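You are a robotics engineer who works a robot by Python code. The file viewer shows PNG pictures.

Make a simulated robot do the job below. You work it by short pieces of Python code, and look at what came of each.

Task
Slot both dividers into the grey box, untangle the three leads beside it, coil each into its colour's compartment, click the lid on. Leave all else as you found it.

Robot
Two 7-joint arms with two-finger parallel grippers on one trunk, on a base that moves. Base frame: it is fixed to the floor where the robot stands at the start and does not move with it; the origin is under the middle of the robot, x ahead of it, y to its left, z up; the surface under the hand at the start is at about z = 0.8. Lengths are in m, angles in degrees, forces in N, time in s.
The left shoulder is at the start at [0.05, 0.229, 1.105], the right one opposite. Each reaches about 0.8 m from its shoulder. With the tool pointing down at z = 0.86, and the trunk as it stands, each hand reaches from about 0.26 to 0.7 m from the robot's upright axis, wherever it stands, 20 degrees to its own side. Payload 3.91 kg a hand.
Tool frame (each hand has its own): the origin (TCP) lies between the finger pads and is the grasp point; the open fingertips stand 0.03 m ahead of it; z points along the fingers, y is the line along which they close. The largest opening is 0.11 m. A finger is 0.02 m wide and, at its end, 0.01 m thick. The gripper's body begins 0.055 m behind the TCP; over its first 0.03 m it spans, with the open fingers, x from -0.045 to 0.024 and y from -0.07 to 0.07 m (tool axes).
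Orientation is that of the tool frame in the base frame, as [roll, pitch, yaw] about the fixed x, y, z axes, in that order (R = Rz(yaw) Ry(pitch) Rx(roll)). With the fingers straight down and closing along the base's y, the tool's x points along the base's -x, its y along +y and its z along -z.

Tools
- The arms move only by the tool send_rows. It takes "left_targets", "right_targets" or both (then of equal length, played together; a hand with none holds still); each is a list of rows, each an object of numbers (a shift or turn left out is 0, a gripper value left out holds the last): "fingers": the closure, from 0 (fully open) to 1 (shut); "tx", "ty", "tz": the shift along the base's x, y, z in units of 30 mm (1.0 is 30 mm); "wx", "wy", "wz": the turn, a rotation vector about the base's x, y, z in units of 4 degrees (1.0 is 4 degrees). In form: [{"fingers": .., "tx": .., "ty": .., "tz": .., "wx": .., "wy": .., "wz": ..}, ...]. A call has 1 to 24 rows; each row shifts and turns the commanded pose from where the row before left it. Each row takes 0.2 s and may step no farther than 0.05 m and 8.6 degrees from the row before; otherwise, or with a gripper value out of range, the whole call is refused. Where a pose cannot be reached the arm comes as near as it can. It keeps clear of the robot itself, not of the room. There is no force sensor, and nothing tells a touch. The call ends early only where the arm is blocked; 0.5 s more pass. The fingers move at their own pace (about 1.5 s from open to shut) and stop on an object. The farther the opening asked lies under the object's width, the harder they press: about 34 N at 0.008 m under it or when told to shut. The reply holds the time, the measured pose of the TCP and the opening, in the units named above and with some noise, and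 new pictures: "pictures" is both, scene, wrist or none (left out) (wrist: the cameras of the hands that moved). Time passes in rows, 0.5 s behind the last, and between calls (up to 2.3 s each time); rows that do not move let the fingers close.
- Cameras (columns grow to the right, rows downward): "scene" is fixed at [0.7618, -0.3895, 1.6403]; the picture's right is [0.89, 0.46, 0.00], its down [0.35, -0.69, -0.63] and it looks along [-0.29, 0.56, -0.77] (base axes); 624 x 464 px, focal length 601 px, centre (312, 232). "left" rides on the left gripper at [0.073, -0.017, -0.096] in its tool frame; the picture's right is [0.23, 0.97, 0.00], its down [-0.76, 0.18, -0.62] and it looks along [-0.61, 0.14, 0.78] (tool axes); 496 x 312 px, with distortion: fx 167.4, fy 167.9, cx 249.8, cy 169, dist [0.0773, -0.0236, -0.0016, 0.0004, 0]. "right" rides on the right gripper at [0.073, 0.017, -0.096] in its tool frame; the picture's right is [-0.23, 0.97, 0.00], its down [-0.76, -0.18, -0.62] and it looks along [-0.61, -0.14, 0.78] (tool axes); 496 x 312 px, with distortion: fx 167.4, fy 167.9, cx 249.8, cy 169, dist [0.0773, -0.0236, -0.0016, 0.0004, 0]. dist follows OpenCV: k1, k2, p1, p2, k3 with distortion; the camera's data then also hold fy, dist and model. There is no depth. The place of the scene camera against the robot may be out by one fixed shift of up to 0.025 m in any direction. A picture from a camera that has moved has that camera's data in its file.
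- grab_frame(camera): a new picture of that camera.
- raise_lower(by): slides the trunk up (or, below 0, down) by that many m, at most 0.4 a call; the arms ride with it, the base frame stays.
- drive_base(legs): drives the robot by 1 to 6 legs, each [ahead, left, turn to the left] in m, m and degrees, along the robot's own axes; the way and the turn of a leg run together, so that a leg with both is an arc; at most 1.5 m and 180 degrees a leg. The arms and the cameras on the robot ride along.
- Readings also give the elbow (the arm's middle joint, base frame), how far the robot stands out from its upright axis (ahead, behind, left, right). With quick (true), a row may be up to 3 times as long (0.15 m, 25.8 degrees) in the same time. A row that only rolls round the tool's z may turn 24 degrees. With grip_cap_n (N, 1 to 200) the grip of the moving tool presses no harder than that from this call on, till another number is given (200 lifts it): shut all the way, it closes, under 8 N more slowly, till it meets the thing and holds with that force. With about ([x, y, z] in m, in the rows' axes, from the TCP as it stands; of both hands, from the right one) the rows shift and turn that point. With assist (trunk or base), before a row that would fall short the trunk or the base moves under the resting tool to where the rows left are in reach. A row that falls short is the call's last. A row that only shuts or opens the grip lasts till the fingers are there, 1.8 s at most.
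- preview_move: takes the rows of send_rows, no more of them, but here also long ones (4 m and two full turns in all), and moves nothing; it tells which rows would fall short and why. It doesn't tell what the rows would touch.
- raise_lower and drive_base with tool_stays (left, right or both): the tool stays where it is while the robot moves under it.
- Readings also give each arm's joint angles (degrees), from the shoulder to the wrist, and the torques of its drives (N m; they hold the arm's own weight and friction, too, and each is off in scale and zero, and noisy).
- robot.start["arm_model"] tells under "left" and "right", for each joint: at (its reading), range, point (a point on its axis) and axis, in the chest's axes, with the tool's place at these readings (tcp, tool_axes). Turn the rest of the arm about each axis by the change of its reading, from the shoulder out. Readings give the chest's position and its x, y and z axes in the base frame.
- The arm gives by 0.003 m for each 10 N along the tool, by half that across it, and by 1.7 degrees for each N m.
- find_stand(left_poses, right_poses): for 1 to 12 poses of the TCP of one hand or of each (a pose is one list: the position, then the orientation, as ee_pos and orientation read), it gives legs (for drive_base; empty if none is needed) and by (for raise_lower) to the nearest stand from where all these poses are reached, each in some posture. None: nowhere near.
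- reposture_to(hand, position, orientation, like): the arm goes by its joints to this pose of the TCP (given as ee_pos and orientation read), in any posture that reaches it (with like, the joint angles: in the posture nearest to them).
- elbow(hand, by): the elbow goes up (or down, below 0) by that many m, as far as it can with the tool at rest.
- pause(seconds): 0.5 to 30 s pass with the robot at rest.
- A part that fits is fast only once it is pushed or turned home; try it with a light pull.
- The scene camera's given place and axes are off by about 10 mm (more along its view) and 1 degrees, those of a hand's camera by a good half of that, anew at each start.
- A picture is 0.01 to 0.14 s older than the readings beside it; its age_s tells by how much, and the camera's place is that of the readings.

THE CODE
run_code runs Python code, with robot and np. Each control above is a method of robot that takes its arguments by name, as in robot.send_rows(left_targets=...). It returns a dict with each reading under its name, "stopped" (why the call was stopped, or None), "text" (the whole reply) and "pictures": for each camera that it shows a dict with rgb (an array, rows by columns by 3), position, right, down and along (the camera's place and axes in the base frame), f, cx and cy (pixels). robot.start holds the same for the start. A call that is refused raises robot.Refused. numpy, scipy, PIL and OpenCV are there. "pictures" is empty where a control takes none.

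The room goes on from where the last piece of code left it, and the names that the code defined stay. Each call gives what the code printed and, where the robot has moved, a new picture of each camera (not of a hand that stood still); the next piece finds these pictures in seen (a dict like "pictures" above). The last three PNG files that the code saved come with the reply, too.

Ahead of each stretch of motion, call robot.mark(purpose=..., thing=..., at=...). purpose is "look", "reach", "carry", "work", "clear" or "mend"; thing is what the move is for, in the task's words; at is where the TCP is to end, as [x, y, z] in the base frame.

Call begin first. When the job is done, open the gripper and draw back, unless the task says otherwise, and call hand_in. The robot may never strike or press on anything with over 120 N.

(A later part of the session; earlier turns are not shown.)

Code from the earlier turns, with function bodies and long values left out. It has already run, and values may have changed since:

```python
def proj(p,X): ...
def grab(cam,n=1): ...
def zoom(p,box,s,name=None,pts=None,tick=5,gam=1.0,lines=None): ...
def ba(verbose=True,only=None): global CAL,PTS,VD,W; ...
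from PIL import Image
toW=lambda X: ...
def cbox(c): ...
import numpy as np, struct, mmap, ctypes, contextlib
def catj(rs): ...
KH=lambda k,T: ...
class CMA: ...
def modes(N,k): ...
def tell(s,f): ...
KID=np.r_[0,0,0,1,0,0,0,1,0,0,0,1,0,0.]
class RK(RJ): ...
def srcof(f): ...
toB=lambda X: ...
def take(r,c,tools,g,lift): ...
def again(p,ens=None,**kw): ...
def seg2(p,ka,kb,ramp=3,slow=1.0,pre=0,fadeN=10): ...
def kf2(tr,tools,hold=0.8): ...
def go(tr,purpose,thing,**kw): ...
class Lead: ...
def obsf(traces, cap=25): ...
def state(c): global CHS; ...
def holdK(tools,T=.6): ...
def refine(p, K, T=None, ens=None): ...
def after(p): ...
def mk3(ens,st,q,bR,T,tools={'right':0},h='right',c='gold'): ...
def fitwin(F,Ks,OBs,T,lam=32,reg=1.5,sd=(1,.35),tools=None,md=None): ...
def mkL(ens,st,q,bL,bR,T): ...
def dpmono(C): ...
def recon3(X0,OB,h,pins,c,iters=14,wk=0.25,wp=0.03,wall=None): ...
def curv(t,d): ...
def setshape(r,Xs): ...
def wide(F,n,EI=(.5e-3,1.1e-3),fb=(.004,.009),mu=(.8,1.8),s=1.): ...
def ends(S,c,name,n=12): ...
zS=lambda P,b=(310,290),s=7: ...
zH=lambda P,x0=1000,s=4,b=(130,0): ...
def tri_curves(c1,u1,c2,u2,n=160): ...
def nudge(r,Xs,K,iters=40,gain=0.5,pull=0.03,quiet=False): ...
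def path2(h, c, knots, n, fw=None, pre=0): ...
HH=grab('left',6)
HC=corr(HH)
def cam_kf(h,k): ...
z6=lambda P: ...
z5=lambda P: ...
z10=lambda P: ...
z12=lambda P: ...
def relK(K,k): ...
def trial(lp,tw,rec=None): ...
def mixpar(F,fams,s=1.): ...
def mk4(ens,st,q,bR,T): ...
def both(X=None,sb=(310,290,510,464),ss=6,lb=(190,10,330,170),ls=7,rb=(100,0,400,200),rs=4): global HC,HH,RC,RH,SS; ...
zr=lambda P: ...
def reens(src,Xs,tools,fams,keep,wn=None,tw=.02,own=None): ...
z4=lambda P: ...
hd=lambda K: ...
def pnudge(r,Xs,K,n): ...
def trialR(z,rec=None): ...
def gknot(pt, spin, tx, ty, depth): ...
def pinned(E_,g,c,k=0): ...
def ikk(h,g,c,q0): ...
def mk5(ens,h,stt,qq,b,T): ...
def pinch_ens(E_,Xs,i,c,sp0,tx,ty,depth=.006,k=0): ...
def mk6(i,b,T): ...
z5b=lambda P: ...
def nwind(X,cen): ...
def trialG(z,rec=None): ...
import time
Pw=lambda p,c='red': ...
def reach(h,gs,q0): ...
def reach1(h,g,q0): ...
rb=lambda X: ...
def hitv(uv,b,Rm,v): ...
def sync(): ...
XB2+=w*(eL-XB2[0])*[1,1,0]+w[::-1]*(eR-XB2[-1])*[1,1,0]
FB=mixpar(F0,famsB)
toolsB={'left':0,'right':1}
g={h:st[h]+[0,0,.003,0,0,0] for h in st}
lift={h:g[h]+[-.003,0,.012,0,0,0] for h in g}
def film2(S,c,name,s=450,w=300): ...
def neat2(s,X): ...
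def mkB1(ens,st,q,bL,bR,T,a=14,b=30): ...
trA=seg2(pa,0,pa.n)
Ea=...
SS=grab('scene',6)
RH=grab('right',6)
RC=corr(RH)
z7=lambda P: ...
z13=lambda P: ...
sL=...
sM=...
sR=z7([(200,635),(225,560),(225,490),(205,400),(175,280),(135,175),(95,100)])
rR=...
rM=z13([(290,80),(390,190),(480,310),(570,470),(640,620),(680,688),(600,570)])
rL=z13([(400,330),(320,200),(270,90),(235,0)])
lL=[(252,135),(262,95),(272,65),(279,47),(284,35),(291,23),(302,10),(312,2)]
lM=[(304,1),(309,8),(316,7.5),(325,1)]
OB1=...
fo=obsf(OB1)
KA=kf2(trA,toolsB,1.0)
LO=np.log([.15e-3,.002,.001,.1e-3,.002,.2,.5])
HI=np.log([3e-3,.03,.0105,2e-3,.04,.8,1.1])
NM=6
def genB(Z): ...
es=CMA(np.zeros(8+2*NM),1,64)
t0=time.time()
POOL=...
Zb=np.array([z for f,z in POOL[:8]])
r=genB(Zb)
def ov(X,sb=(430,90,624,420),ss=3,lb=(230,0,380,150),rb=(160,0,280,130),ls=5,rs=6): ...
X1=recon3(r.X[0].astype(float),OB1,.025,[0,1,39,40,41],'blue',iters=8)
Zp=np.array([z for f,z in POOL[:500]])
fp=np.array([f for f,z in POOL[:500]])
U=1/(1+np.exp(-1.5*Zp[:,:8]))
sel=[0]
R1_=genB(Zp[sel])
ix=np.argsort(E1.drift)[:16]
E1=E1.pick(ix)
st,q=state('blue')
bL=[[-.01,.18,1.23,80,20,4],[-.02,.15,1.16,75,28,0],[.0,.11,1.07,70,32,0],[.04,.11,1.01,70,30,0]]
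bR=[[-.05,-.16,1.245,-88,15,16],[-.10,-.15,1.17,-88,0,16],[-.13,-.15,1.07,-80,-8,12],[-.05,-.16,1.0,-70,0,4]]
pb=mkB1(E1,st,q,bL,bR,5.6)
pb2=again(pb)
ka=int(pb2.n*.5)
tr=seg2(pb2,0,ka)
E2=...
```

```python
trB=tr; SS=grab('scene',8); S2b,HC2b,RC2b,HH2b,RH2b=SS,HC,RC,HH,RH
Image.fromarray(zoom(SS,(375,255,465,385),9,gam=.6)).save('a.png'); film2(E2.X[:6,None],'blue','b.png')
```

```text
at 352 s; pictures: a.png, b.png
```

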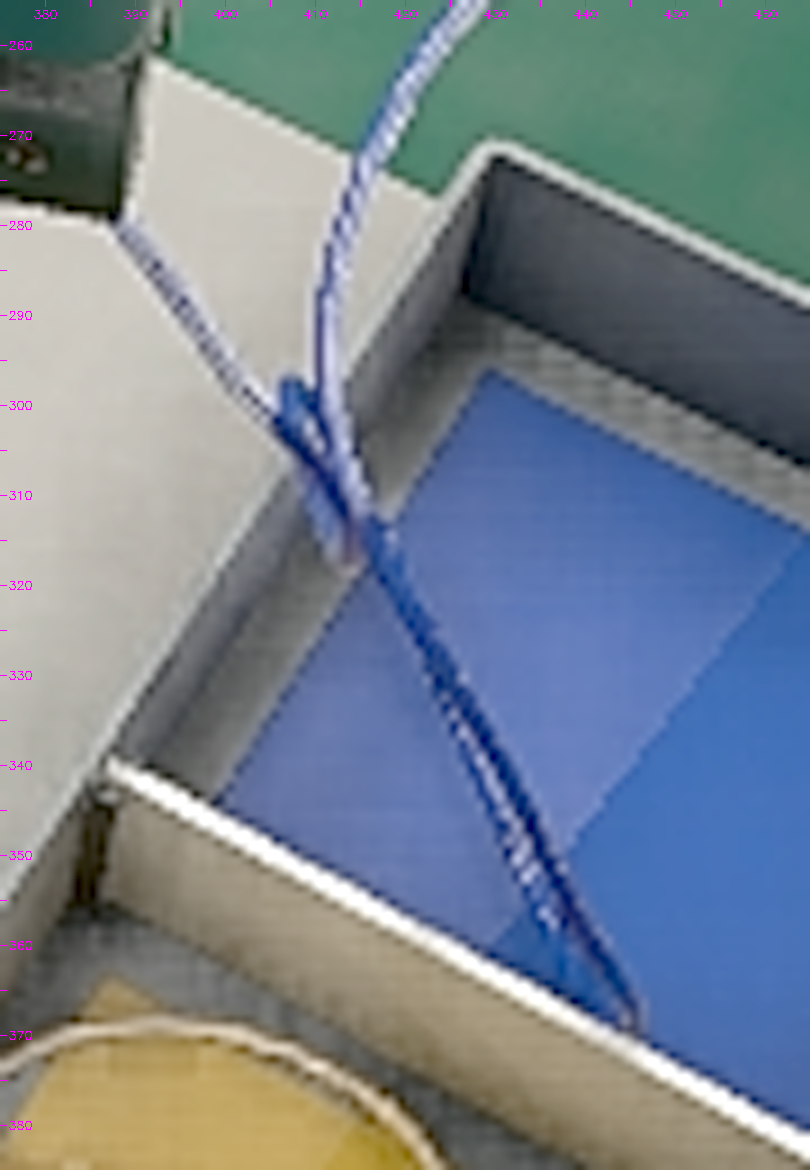

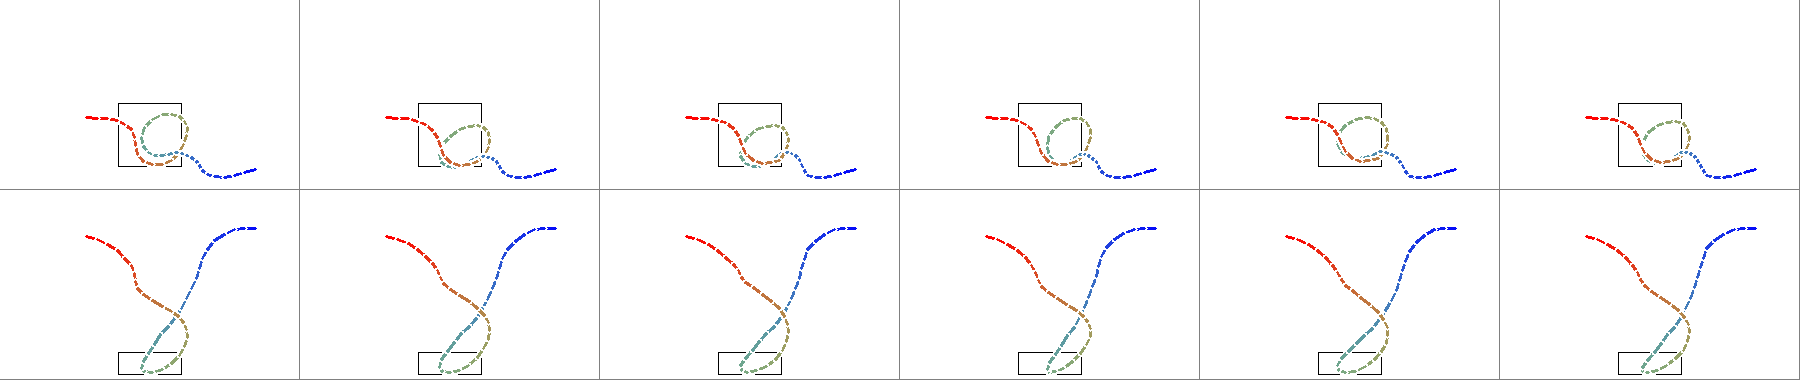

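```python
z9=lambda P:zS(P,(375,255),9)
sL=zS([(475,108),(440,160),(405,210),(365,255),(315,297),(250,323),(170,338),(110,355)],(400,130),3)+z9([(470,10),(400,100),(350,200),(325,300),(330,400),(355,500)])
sM1=z9([(400,600),(450,700),(500,820),(545,920),(585,985),(625,1025)]); sM2=z9([(625,1025),(610,965),(550,860),(490,740),(430,630),(370,530),(320,430),(290,382)])
sR=z9([(290,382),(287,420),(320,510),(345,565),(350,520),(310,460),(250,400),(180,305),(120,225)])
lL=zS([(207,550),(235,440),(270,340),(320,240),(380,140),(440,65),(500,10)],(200,0),4); rR=zS([(560,480),(535,390),(515,280),(510,170),(520,90),(555,10)],(100,0),4)
OB2=[(W['S'],sL,(0,14),1),(W['S'],sM1,(10,19),1.3),(W['S'],sM2,(17,27),1.5),(W['S'],sR,(23,39),1),(HC,lL,(0,8),.5),(RC,rR,(33,40),.5)]
fo1=obsf(OB1); fo2=obsf(OB2); print(fo2(E2.X).round(1)); KB=kf2(trB,toolsB,1.0)
LO=np.log([.3e-3,.0008,.0005,.03e-3,.0005,.2,.5]); HI=np.log([3e-3,.02,.0105,2e-3,.04,.8,1.2])
def simB(Z):
    r=genB(Z); d0=r.d0; a=fo1(r.X); r.run(*KB); b=fo2(r.X); r.ab=np.c_[a,b,d0]; return r,np.nan_to_num(a+b+.3*d0+.02*(Z**2).sum(1),nan=99)
m0=Zb.mean(0); m0[:8]=[0,0,-.5,0,0,0,0,0]
es=CMA(m0,.7,64); t0=time.time(); POOL=[]
while time.time()-t0<110:
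    Z=es.ask(); r,f=simB(Z); tell(es,f); POOL+=list(zip(f,Z))
    if es.it%12==1: print(es.it,np.median(f).round(2),f.min().round(2),(r.par[f.argmin(),[0,1,2,3,4,7,8]]*1e3).round(2))
POOL.sort(key=lambda a:a[0]); Zb=np.array([z for f,z in POOL[:8]]); r,f=simB(Zb); print(np.c_[r.ab.round(1),(r.par[:,[0,1,2,3,4,7,8]]*1e3).round(2),(1.4/(1+np.exp(-1.5*Zb[:,7]))).round(2)])
ov(r.X[:3],sb=(370,130,594,420),ss=3,lb=(200,0,420,150),rb=(120,0,300,150),ls=4,rs=4); film2(r.X[:6,None],'blue','c.png')
```

```text
[6.2 6.1 5.6 5.7 6.9 5.8 6.2 6.1 6.1 6.3 6.3 6.8 7.  7.1 7.2 6.2]
1 22.41 13.75 [  1.08  12.18   1.05   0.85  11.   236.28 999.63]
13 21.3 12.12 [  1.62   2.54   0.6    1.37   6.83 208.13 824.62]
25 18.27 11.81 [  1.64   1.13   0.82   1.71   1.5  245.31 643.48]
37 19.44 10.34 [  1.35   0.93   1.6    1.72   0.92 386.49 686.35]
49 18.03 10.91 [  1.02   0.89   1.91   0.92   2.03 361.34 594.67]
61 14.26 10.17 [  1.59   1.02   6.07   1.81   0.79 487.43 651.05]
73 11.78 8.56 [  1.48   0.89   8.25   1.89   0.55 632.2  631.16]
85 11.1 8.9 [  1.45   1.34   9.88   1.89   0.55 749.03 735.52]
[[  3.5    3.1    1.3    1.43   0.99   9.04   1.82   0.61 499.77 686.2    1.13]
 [  3.6    3.1    1.5    1.48   0.89   8.25   1.89   0.55 632.2  631.16   1.15]
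 [  3.6    3.4    1.4    1.54   0.87   9.31   1.78   0.62 562.   673.71   1.1 ]
 [  3.4    3.     1.6    1.53   0.84   9.81   1.91   0.54 249.83 706.82   1.19]
 [  3.7    3.5    1.3    1.42   1.22   8.96   1.75   0.59 320.43 640.97   1.12]
 [  4.     3.1    1.4    1.47   1.48   9.88   1.92   0.62 453.52 714.59   1.11]
 [  3.7    3.1    1.4    1.37   1.38   9.69   1.89   0.58 221.8  831.09   1.07]
 [  4.     3.3    1.2    1.49   0.97   9.14   1.6    0.66 665.97 720.71   1.08]]
at 352 s; pictures: a.png, b.png, c.png
```

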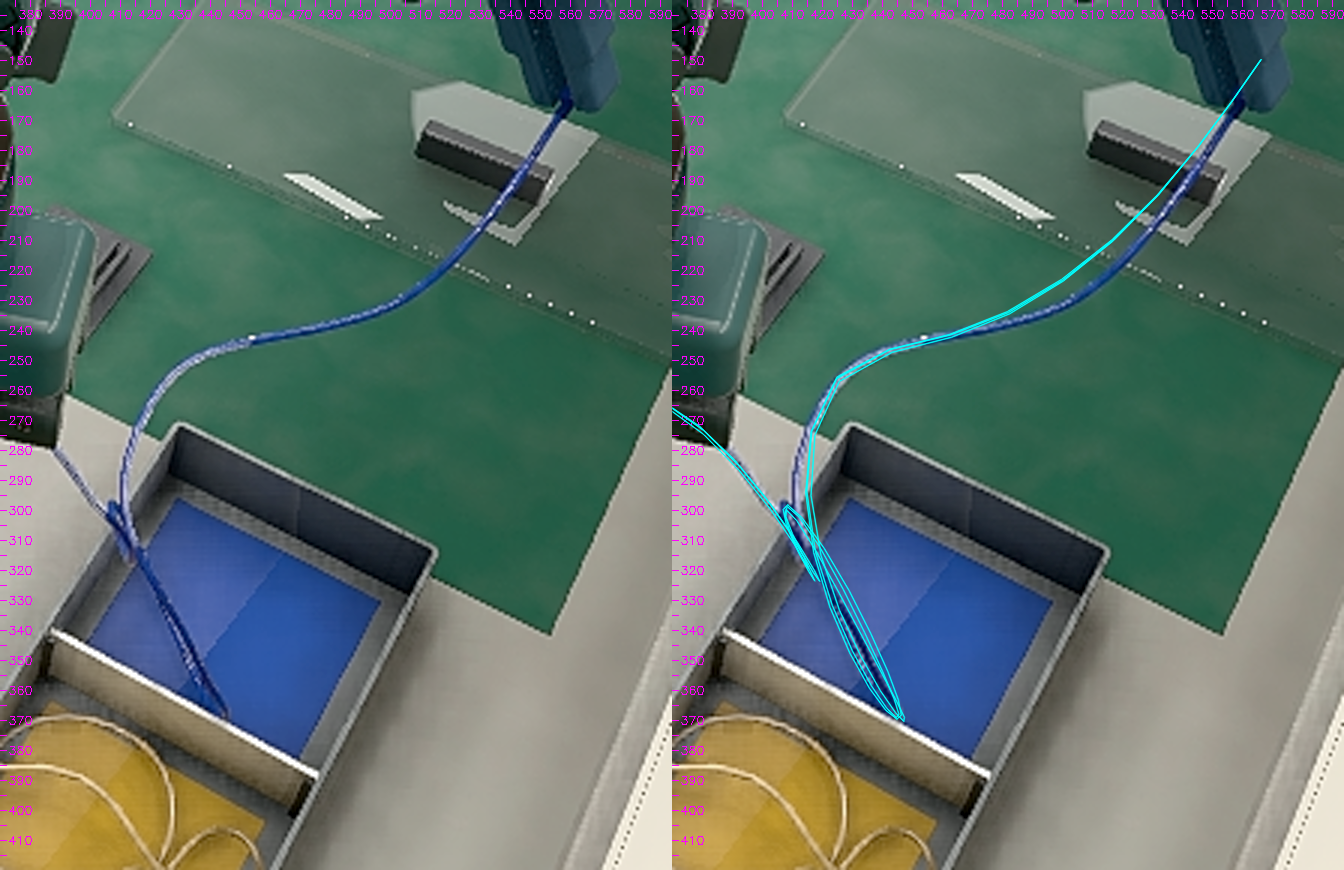

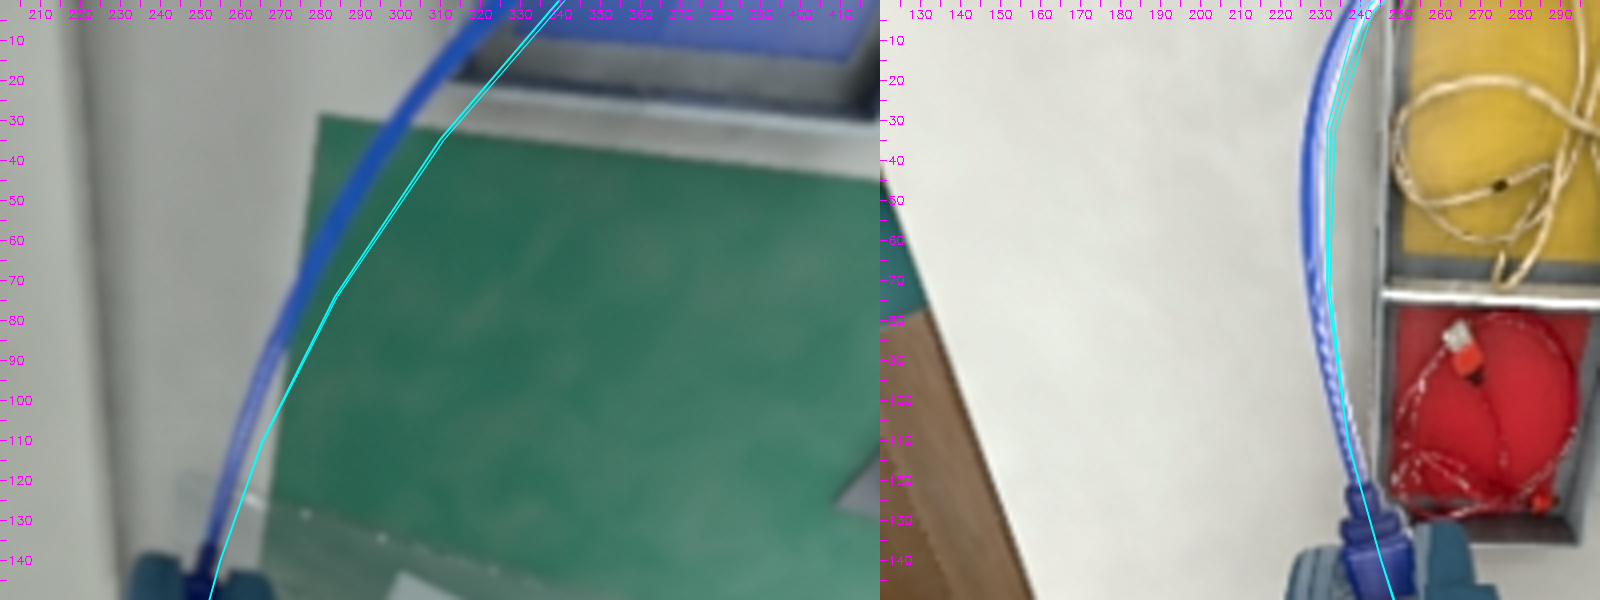

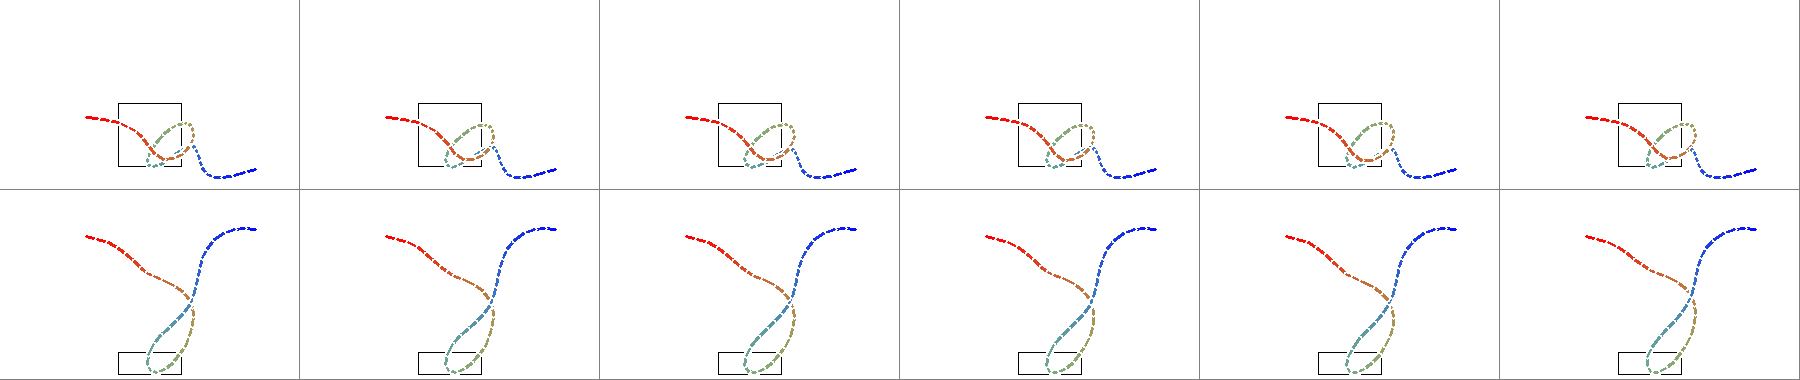

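```python
def toZ(par,LO,HI):
    U=np.clip((np.log(par)-LO)/(HI-LO),.03,.97); return np.log(U/(1-U))/1.5
pb_=r.par[:,[0,1,2,3,4,7,8]].astype(float); m0=Zb.mean(0)
LO=np.log([.7e-3,.0002,.002,.6e-3,.0001,.2,.5]); HI=np.log([3e-3,.004,.0105,4e-3,.004,.8,1.2]); m0[:7]=toZ(np.exp(np.log(pb_).mean(0)),LO,HI)
NM=10; m0=np.r_[m0[:8],m0[8:14],np.zeros(4),m0[14:20],np.zeros(4)]
print(np.allclose(modes(41,6),modes(41,10)[:6]))
es=CMA(m0,.45,56); t0=time.time(); POOL=[]
while time.time()-t0<80:
    Z=es.ask(); r,f=simB(Z); tell(es,f); POOL+=list(zip(f,Z))
    if es.it%12==1: print(es.it,np.median(f).round(2),f.min().round(2),(r.par[f.argmin(),[0,1,2,3,4,7,8]]*1e3).round(2))
POOL.sort(key=lambda a:a[0])
def diverse(POOL,n,top=600,w=.25):
    Zp=np.array([z for f,z in POOL[:top]]); fp=np.array([f for f,z in POOL[:top]]); sel=[0]
    for i in range(n-1):
        d=np.min(np.linalg.norm(Zp[:,None]-Zp[sel][None],axis=-1),1)-w*(fp-fp[0]); sel.append(int(d.argmax()))
    return Zp[sel]
Zb=diverse(POOL,12); r,f=simB(Zb); print(np.c_[r.ab.round(1),(r.par[:,[0,1,2,3,4,7,8]]*1e3).round(2),(1.4/(1+np.exp(-1.5*Zb[:,7]))).round(2)])
X2=recon3(r.X[0].astype(float),OB2,.025,[0,1,39,40,41],'blue',iters=8); print(fo2(X2[None])); print((X2-cbox('blue')*[1,1,0])[12:32:2].round(3))
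ov(np.r_[X2[None],r.X[:2]],sb=(370,130,594,420),ss=3,lb=(200,0,420,150),rb=(120,0,300,150),ls=4,rs=4); film2(np.r_[X2[None],r.X[:5]][:,None],'blue','c.png'); REl=r
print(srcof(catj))
```

```text
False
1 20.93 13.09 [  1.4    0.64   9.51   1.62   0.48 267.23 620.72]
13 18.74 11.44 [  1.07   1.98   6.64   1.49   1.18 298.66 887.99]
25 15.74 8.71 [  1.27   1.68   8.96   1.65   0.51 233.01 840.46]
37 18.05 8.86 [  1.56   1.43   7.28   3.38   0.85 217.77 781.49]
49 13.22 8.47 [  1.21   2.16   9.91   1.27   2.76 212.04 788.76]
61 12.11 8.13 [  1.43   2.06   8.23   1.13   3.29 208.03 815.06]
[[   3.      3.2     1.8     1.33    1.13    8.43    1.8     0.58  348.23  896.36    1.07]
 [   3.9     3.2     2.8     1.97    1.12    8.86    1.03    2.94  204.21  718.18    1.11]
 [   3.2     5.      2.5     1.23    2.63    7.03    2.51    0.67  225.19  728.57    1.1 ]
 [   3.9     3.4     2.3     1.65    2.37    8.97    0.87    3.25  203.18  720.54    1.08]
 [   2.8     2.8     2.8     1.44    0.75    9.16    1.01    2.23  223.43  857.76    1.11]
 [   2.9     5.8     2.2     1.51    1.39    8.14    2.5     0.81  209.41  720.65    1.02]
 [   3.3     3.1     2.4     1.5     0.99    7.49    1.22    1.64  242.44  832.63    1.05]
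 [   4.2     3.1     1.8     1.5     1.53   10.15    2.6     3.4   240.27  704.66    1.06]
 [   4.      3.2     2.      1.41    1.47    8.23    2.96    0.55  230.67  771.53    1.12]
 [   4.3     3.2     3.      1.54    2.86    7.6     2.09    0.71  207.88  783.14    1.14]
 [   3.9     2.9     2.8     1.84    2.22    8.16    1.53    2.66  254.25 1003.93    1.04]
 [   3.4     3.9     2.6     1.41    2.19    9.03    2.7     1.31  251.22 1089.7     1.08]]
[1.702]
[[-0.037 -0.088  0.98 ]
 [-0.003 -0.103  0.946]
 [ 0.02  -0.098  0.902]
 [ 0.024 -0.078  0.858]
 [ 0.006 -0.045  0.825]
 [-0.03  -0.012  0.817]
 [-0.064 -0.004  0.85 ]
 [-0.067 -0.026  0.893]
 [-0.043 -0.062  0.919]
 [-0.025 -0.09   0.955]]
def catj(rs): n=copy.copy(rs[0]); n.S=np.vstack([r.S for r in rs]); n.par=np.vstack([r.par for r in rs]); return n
at 352 s; pictures: a.png, b.png, c.png
```

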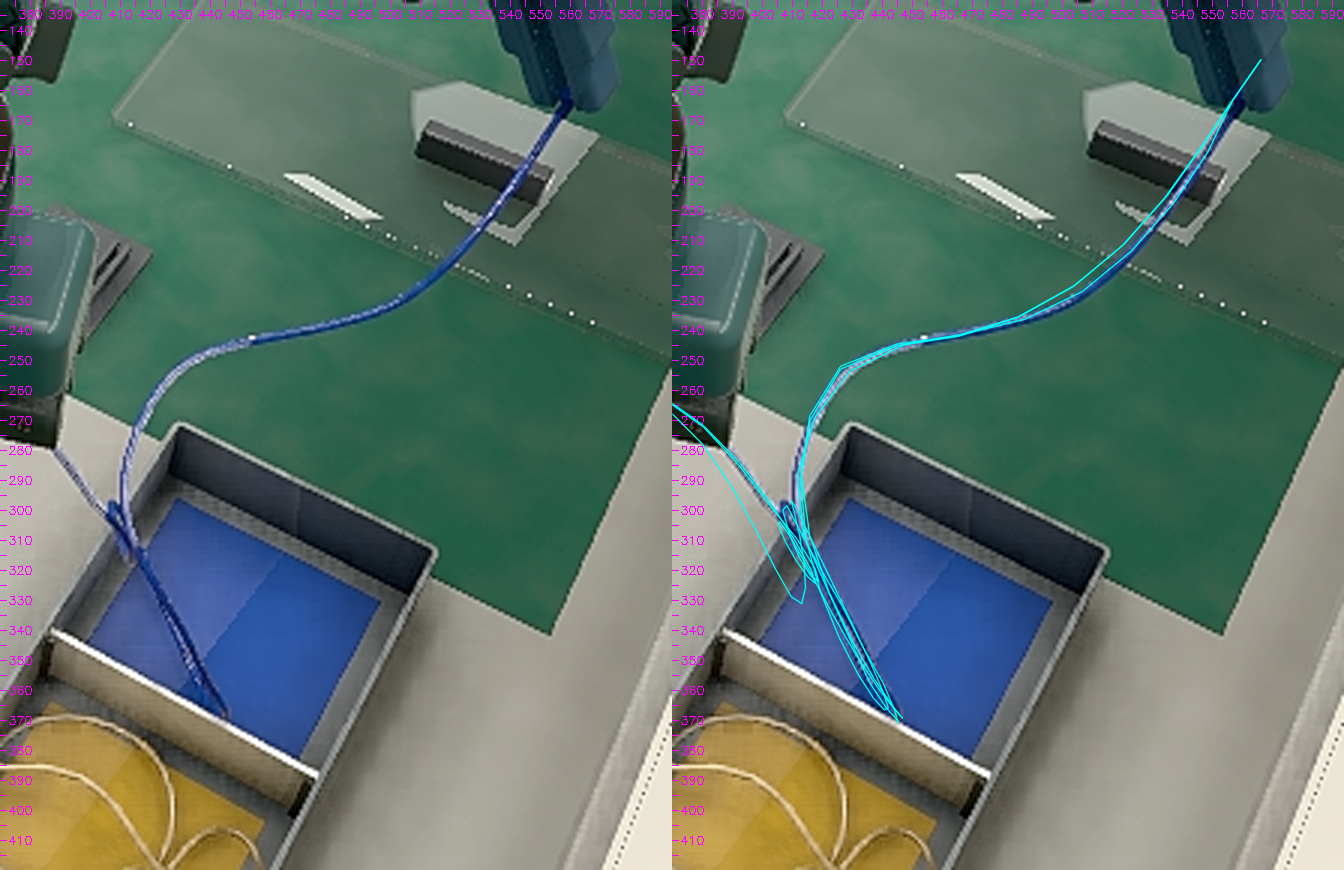

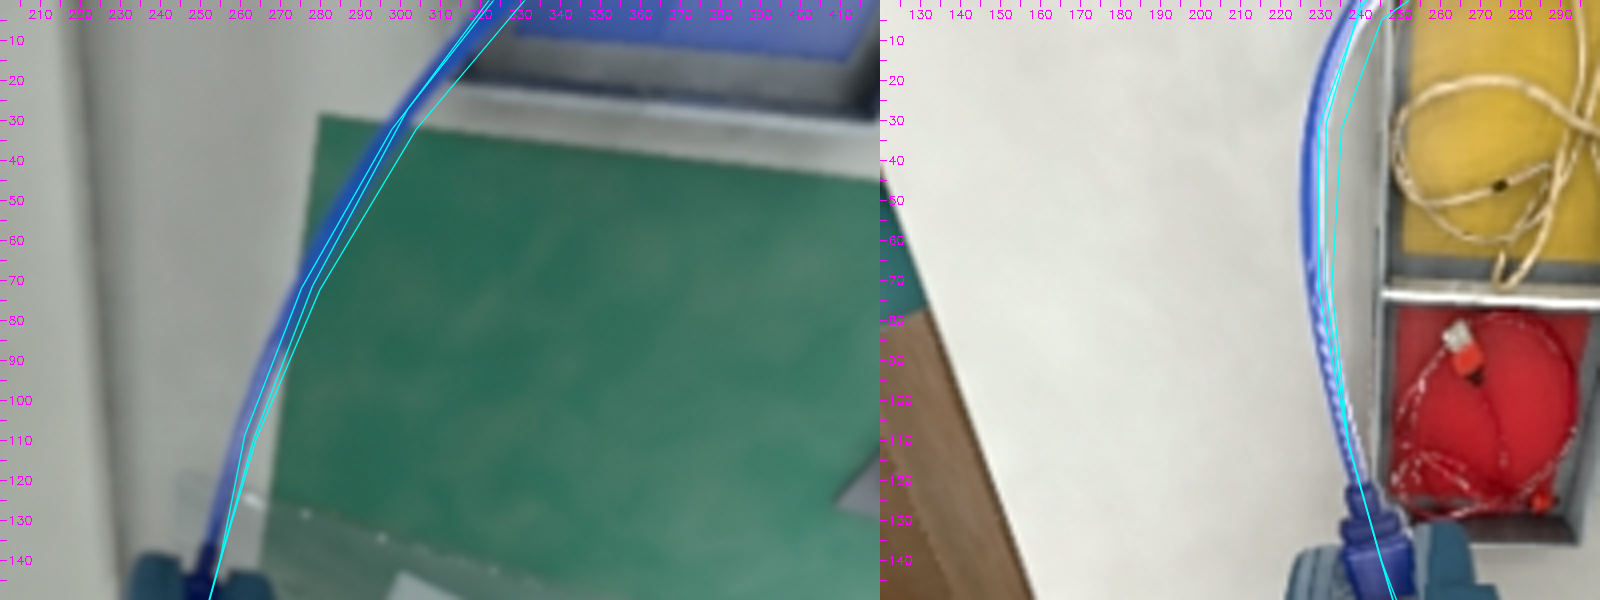

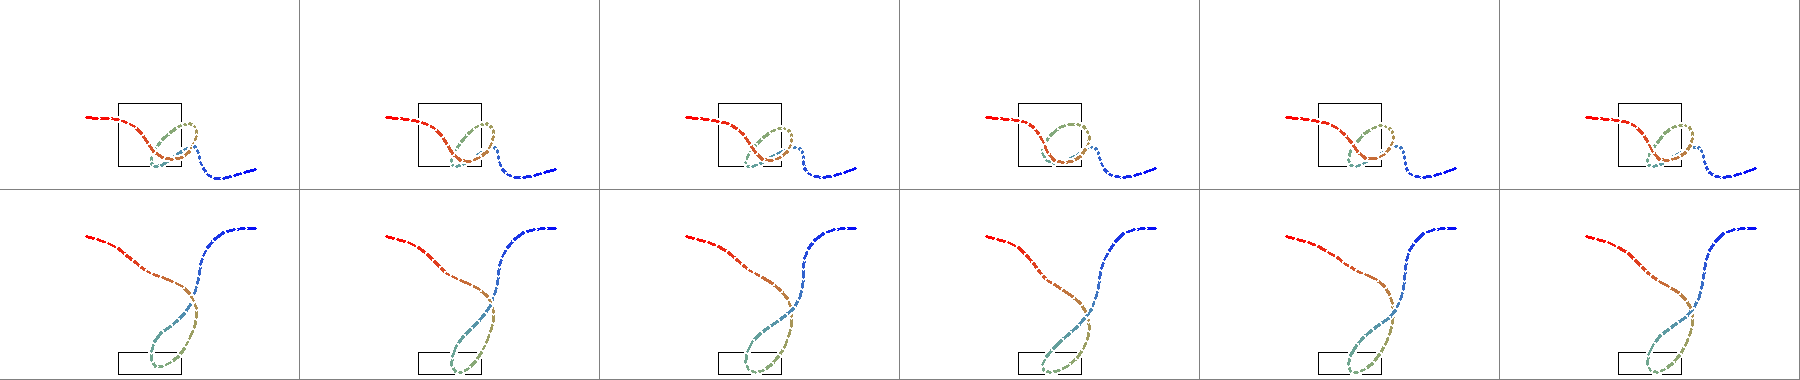

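```python
En=nudge(E2,X2,toolsB,iters=20,gain=.35); En=En.pick(np.argsort(En.drift)[:4])
E3=catj([REl,En]); E3=E3.pick([0,4,6,12,1,3,7,13,8,9,10,14,2,11,5,15]); st,q=state('blue')
bL=[[.04,.15,1.08,72,30,2],[.05,.16,1.03,66,32,-6],[.06,.18,.985,60,34,-12]]
bR=[[-.05,-.19,1.11,-80,-3,-8],[-.035,-.17,1.05,-82,-6,-12],[.012,-.15,.975,-88,-2,-14]]
pc=mkB1(E3,st,q,bL,bR,4.4); pc.ws=2; pc.show(); ends(pc.S[-1,0],'blue','a.png'); pc.opt(130,48,3,(1.1,.4)); film2(pc.S[:,0,:4],'blue','b.png'); ends(pc.S[-1,0],'blue','c.png')
```

```text
drift mm [ 8.2  6.6  7.5  7.3 13.3 16.6  8.4 11.  11.6 11.4 11.1 11.2  6.7  7.3 11.2  9. ] dOi [0.15 0.12 0.11 0.16 0.11 0.14 0.13 0.14]
f 8.39 arm 0.14 out [ 2  1  1  8 10 10  2 11  4  2  3  5 11  3  2  7] wind [-0.8 -0.8 -1.  -0.1  0.1  0.  -0.8  0.1 -0.5 -0.3 -0.2 -0.6] turn [-1.  -0.6 -0.2 -0.1  0.   0.  -1.  -0.  -1.  -0.9 -0.  -0. ]
left E 0.0000 cl 0.018 qend [  98.   60. -101.   94.   83.  -51.  104.]
[[  0.025   0.125   1.126  75.     28.      9.   ]
 [  0.04    0.15    1.08   72.     30.      2.   ]
 [  0.05    0.16    1.03   66.     32.     -6.   ]
 [  0.06    0.18    0.985  60.     34.    -12.   ]]
right E 0.0001 cl 0.034 qend [ 104.   -1. -113.   58.  108.  -91.  136.]
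[[ -0.084  -0.213   1.15  -79.      3.     -1.   ]
 [ -0.05   -0.19    1.11  -80.     -3.     -8.   ]
 [ -0.035  -0.17    1.05  -82.     -6.    -12.   ]
 [  0.012  -0.15    0.975 -88.     -2.    -14.   ]]
gap 0.086
it 92 med 7.30 -> 0.88
f 0.31 arm 0.21 out [0 0 0 0 0 0 0 0 0 0 0 0 0 0 0 0] wind [1.2 1.1 1.2 1.1 1.1 1.1 1.2 1.2 1.2 1.2 1.2 1.2] turn [1.1 1.  1.  1.1 1.  1.  1.1 1.1 1.1 1.1 1.1 1.1]
left E 0.0001 cl 0.020 qend [ 63.  58. -87. 110. -24. -43. 158.]
[[  0.025   0.125   1.126  75.     28.      9.   ]
 [  0.028   0.087   1.019  45.     43.      3.   ]
 [  0.084   0.11    0.989  49.     71.      7.   ]
 [  0.057   0.097   0.956  40.     81.    -16.   ]]
right E 0.0001 cl 0.049 qend [ 100.   18. -104.   91.   69.  -73.  148.]
[[ -0.084  -0.213   1.15  -79.      3.     -1.   ]
 [ -0.12   -0.221   1.098 -50.     -2.      4.   ]
 [ -0.021  -0.166   1.038 -48.     18.      5.   ]
 [  0.029  -0.162   0.966 -75.     30.     -3.   ]]
gap 0.076
at 352 s; pictures: a.png, b.png, c.png
```

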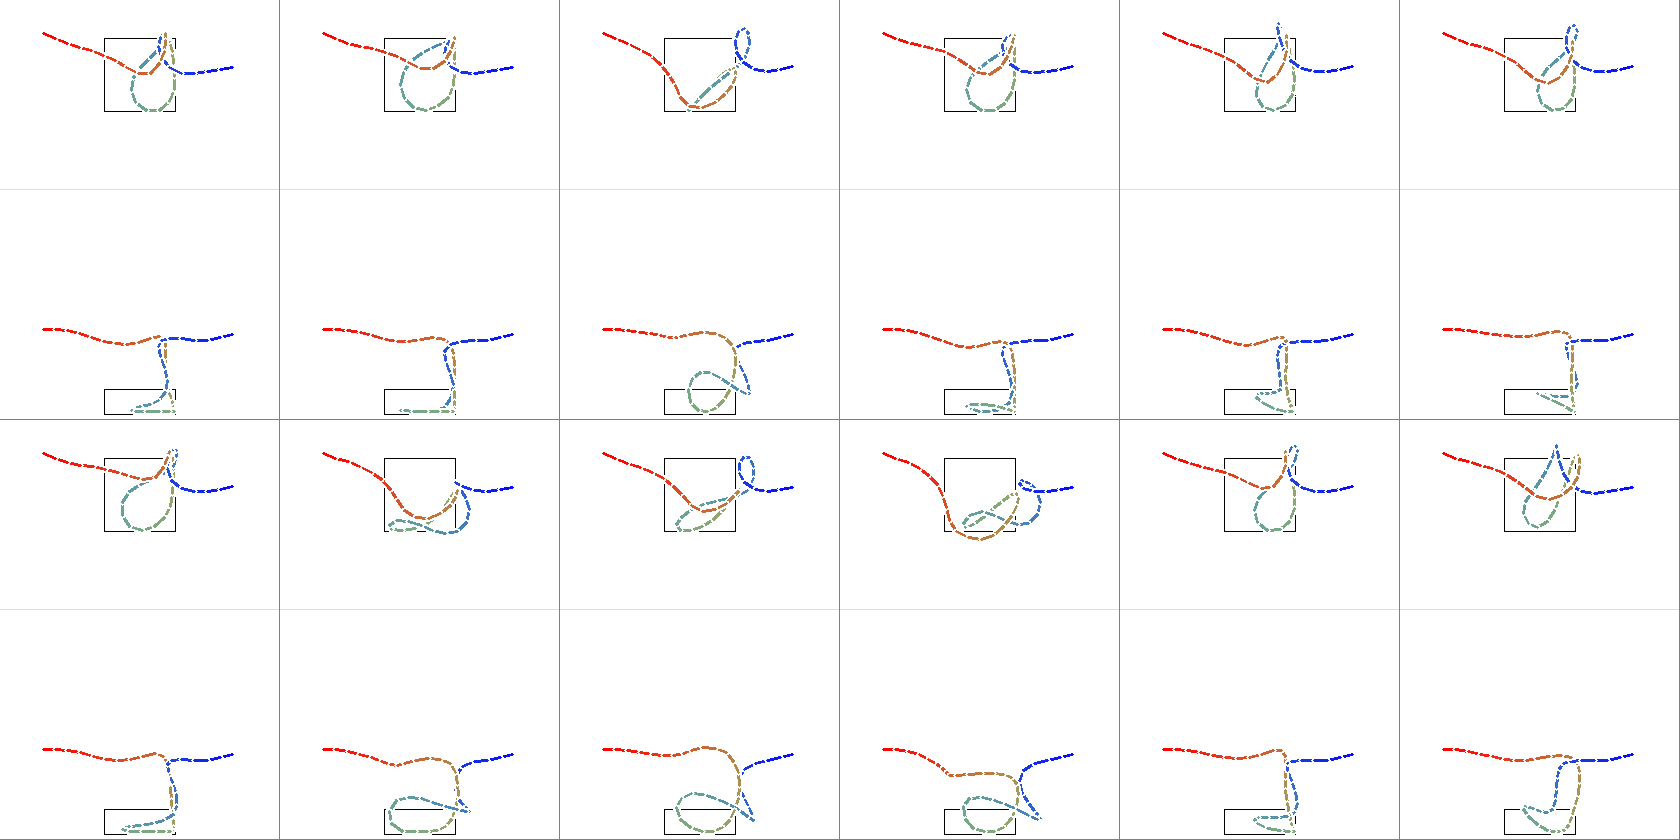

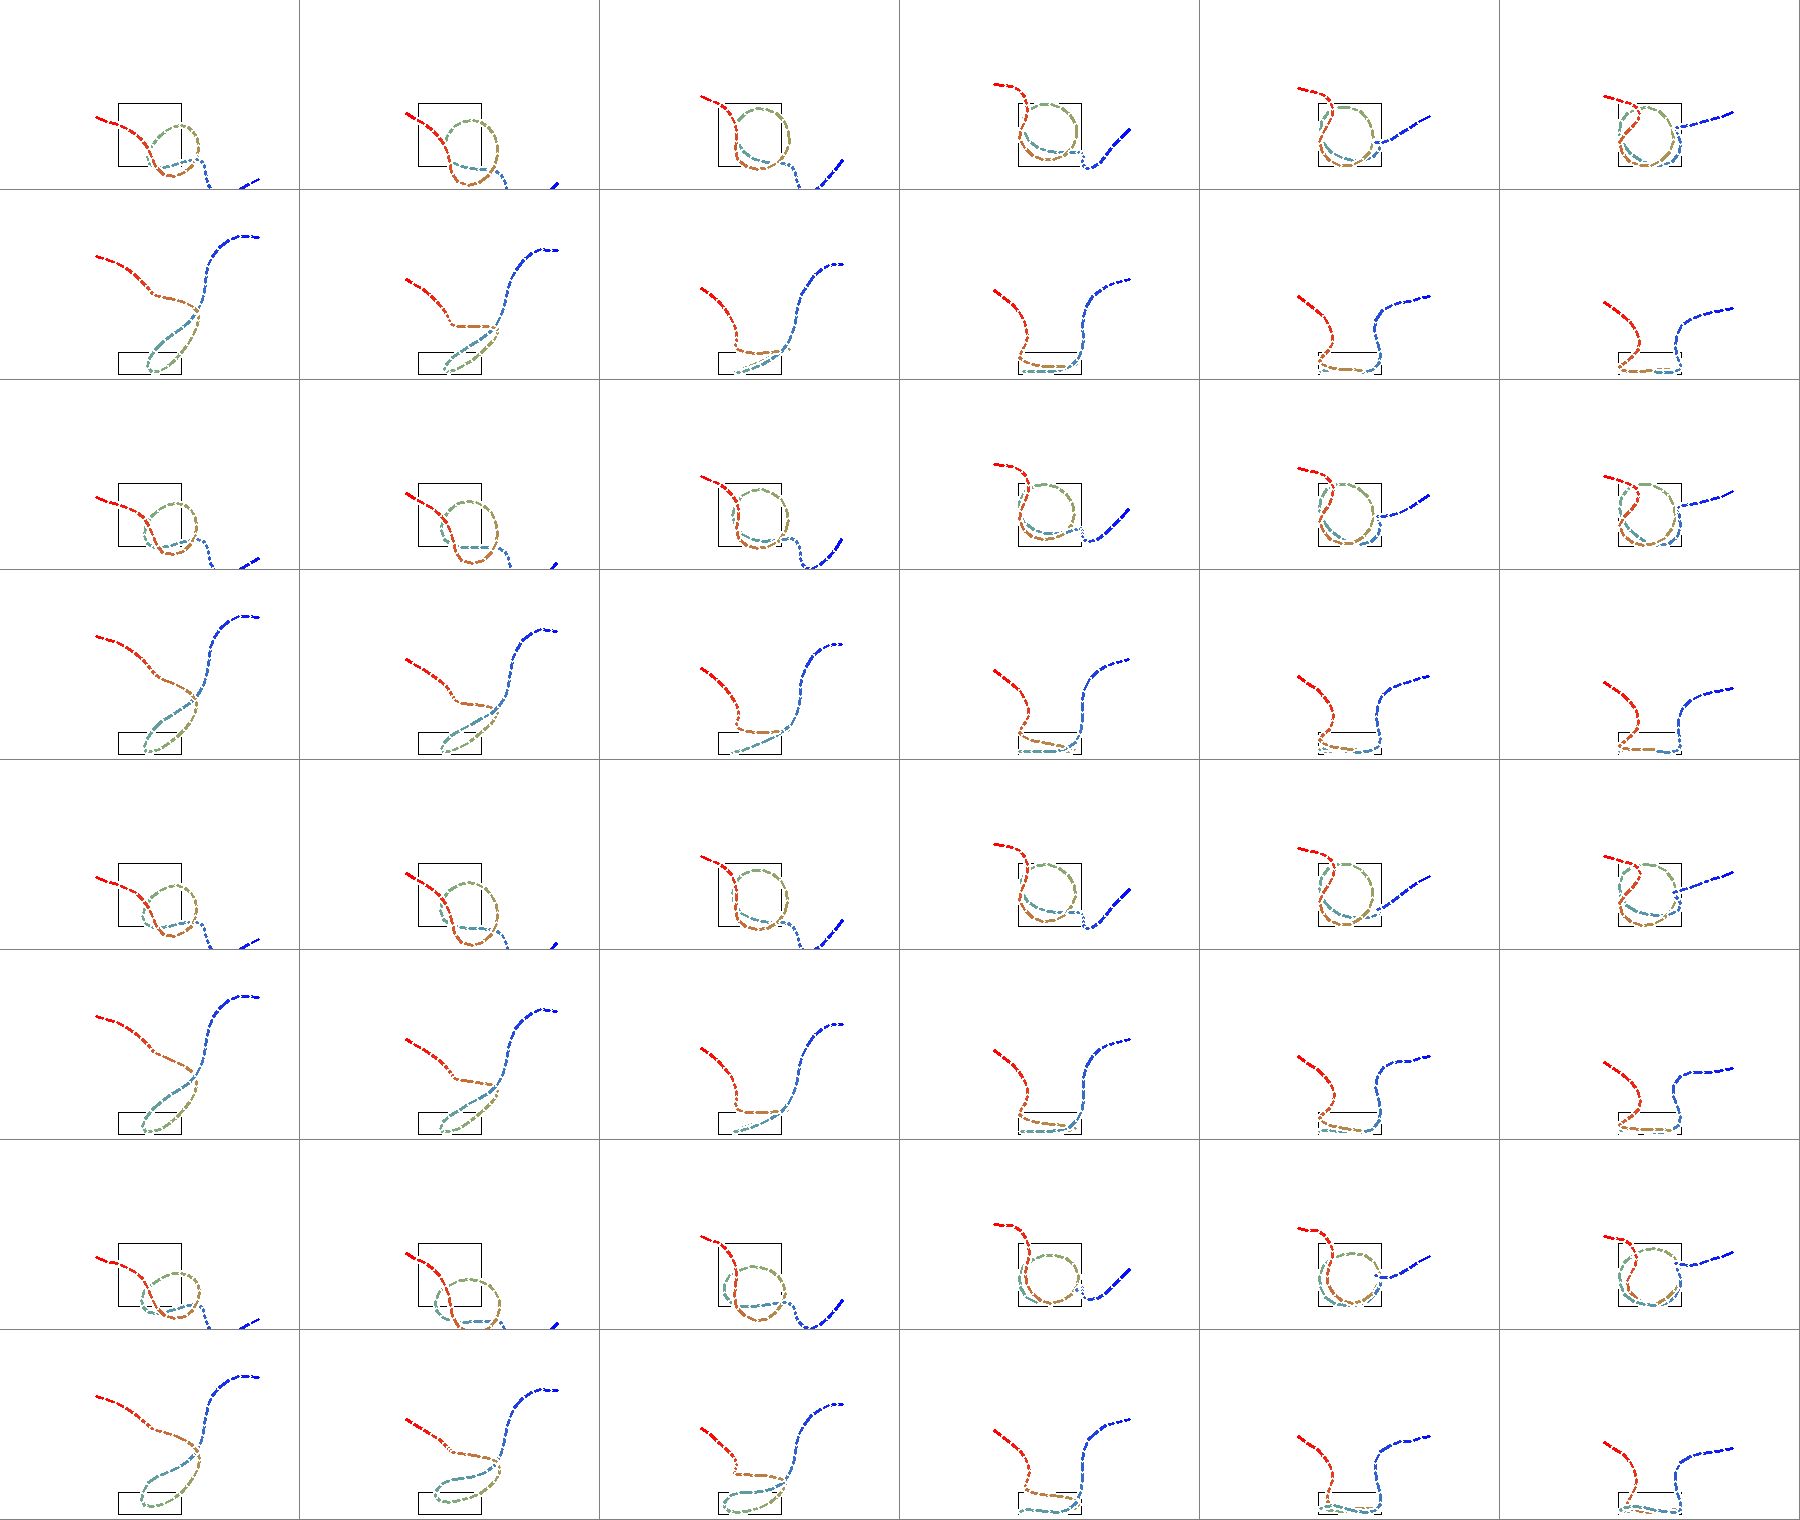

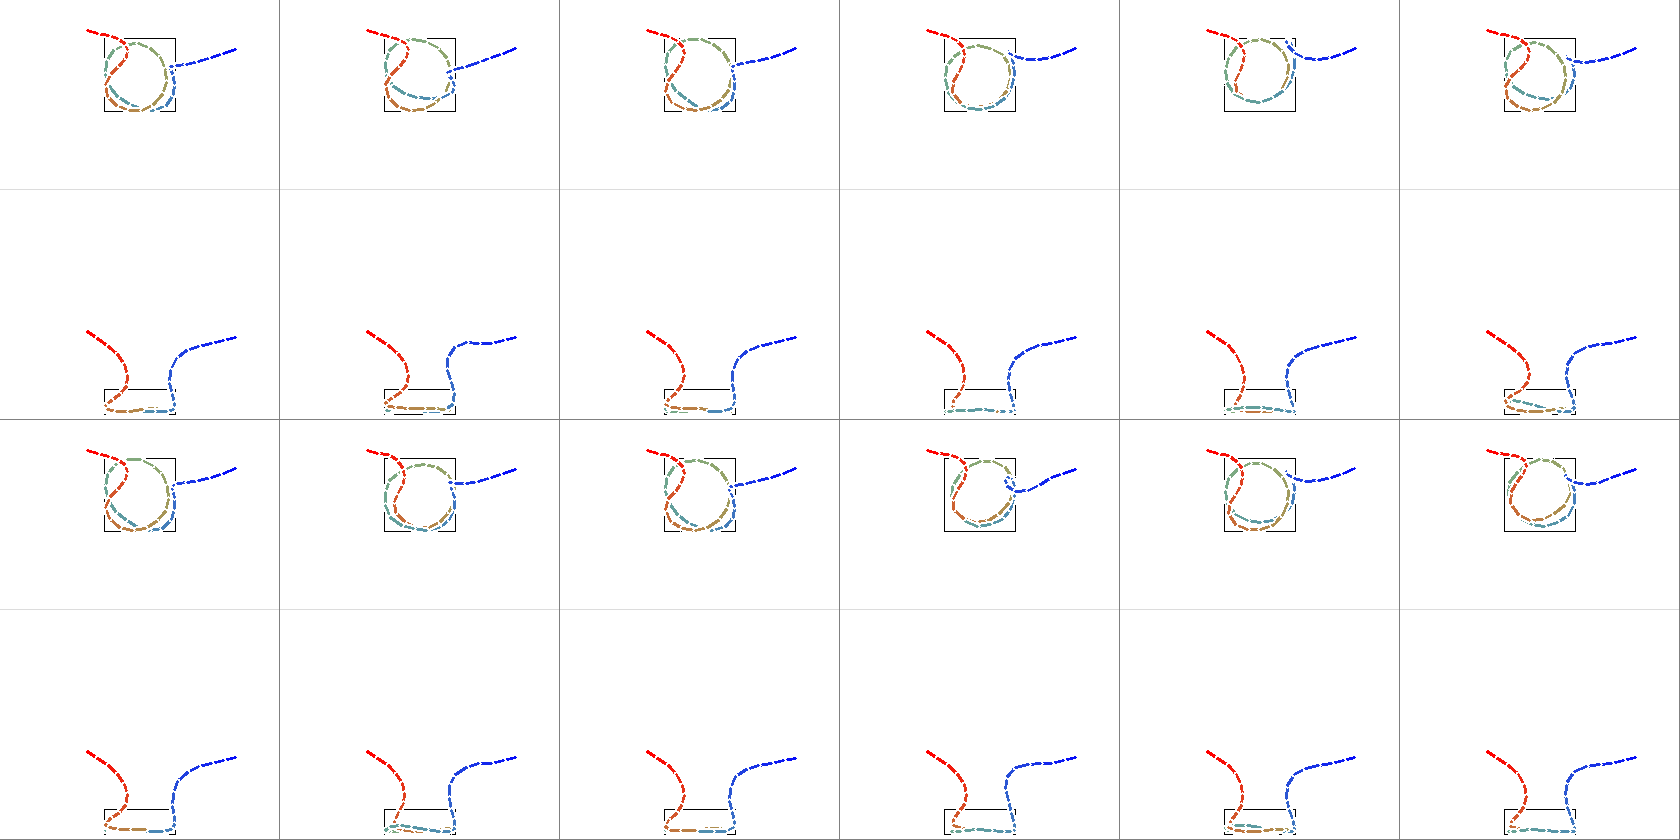

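```python
kb=int(pc.n*.46); trC=seg2(pc,0,kb)
if go(trC,'carry','blue lead'):
    E4=E3.pick(range(len(E3.S))); E4.run(*kf2(trC,toolsB,1.0))
    both(None); ov(E4.X[:4],sb=(350,160,594,440),ss=3,lb=(200,0,420,150),rb=(120,0,300,150),ls=4,rs=4)
```

```text
12 rows: every row is in reach
{'left': (np.float64(0.02), np.float64(5.7), 12), 'right': (np.float64(0.014), np.float64(5.2), 12)}
t 354.9 stopped None
left [0.8001, 0.1874, 1.0022] [-136.7, 34.5, -122.0] open 0.0084 err mm [ 1.7  0.3 -0.3] deg [ 0.1 -0.2 -0. ]
   J [109.8, 46.4, -118.9, 111.7, 40.4, -60.0, 136.0] T [12.83, -0.88, 6.45, -1.24, -0.76, -0.1, 0.06] elb [0.5178, 0.4441, 1.2065]
right [0.6269, -0.0935, 1.0793] [173.5, -0.3, 134.2] open 0.0151 err mm [ 0.3 -0.8  0.6] deg [ 0.1 -0.3 -0.2]
   J [106.5, 31.7, -86.8, 102.5, 104.3, -92.3, 112.0] T [11.49, -0.9, 8.56, -3.57, -0.3, 0.43, 0.11] elb [0.4766, -0.374, 1.2194]
at 355 s; pictures: scene, right, left, c.png, a.png, b.png
```

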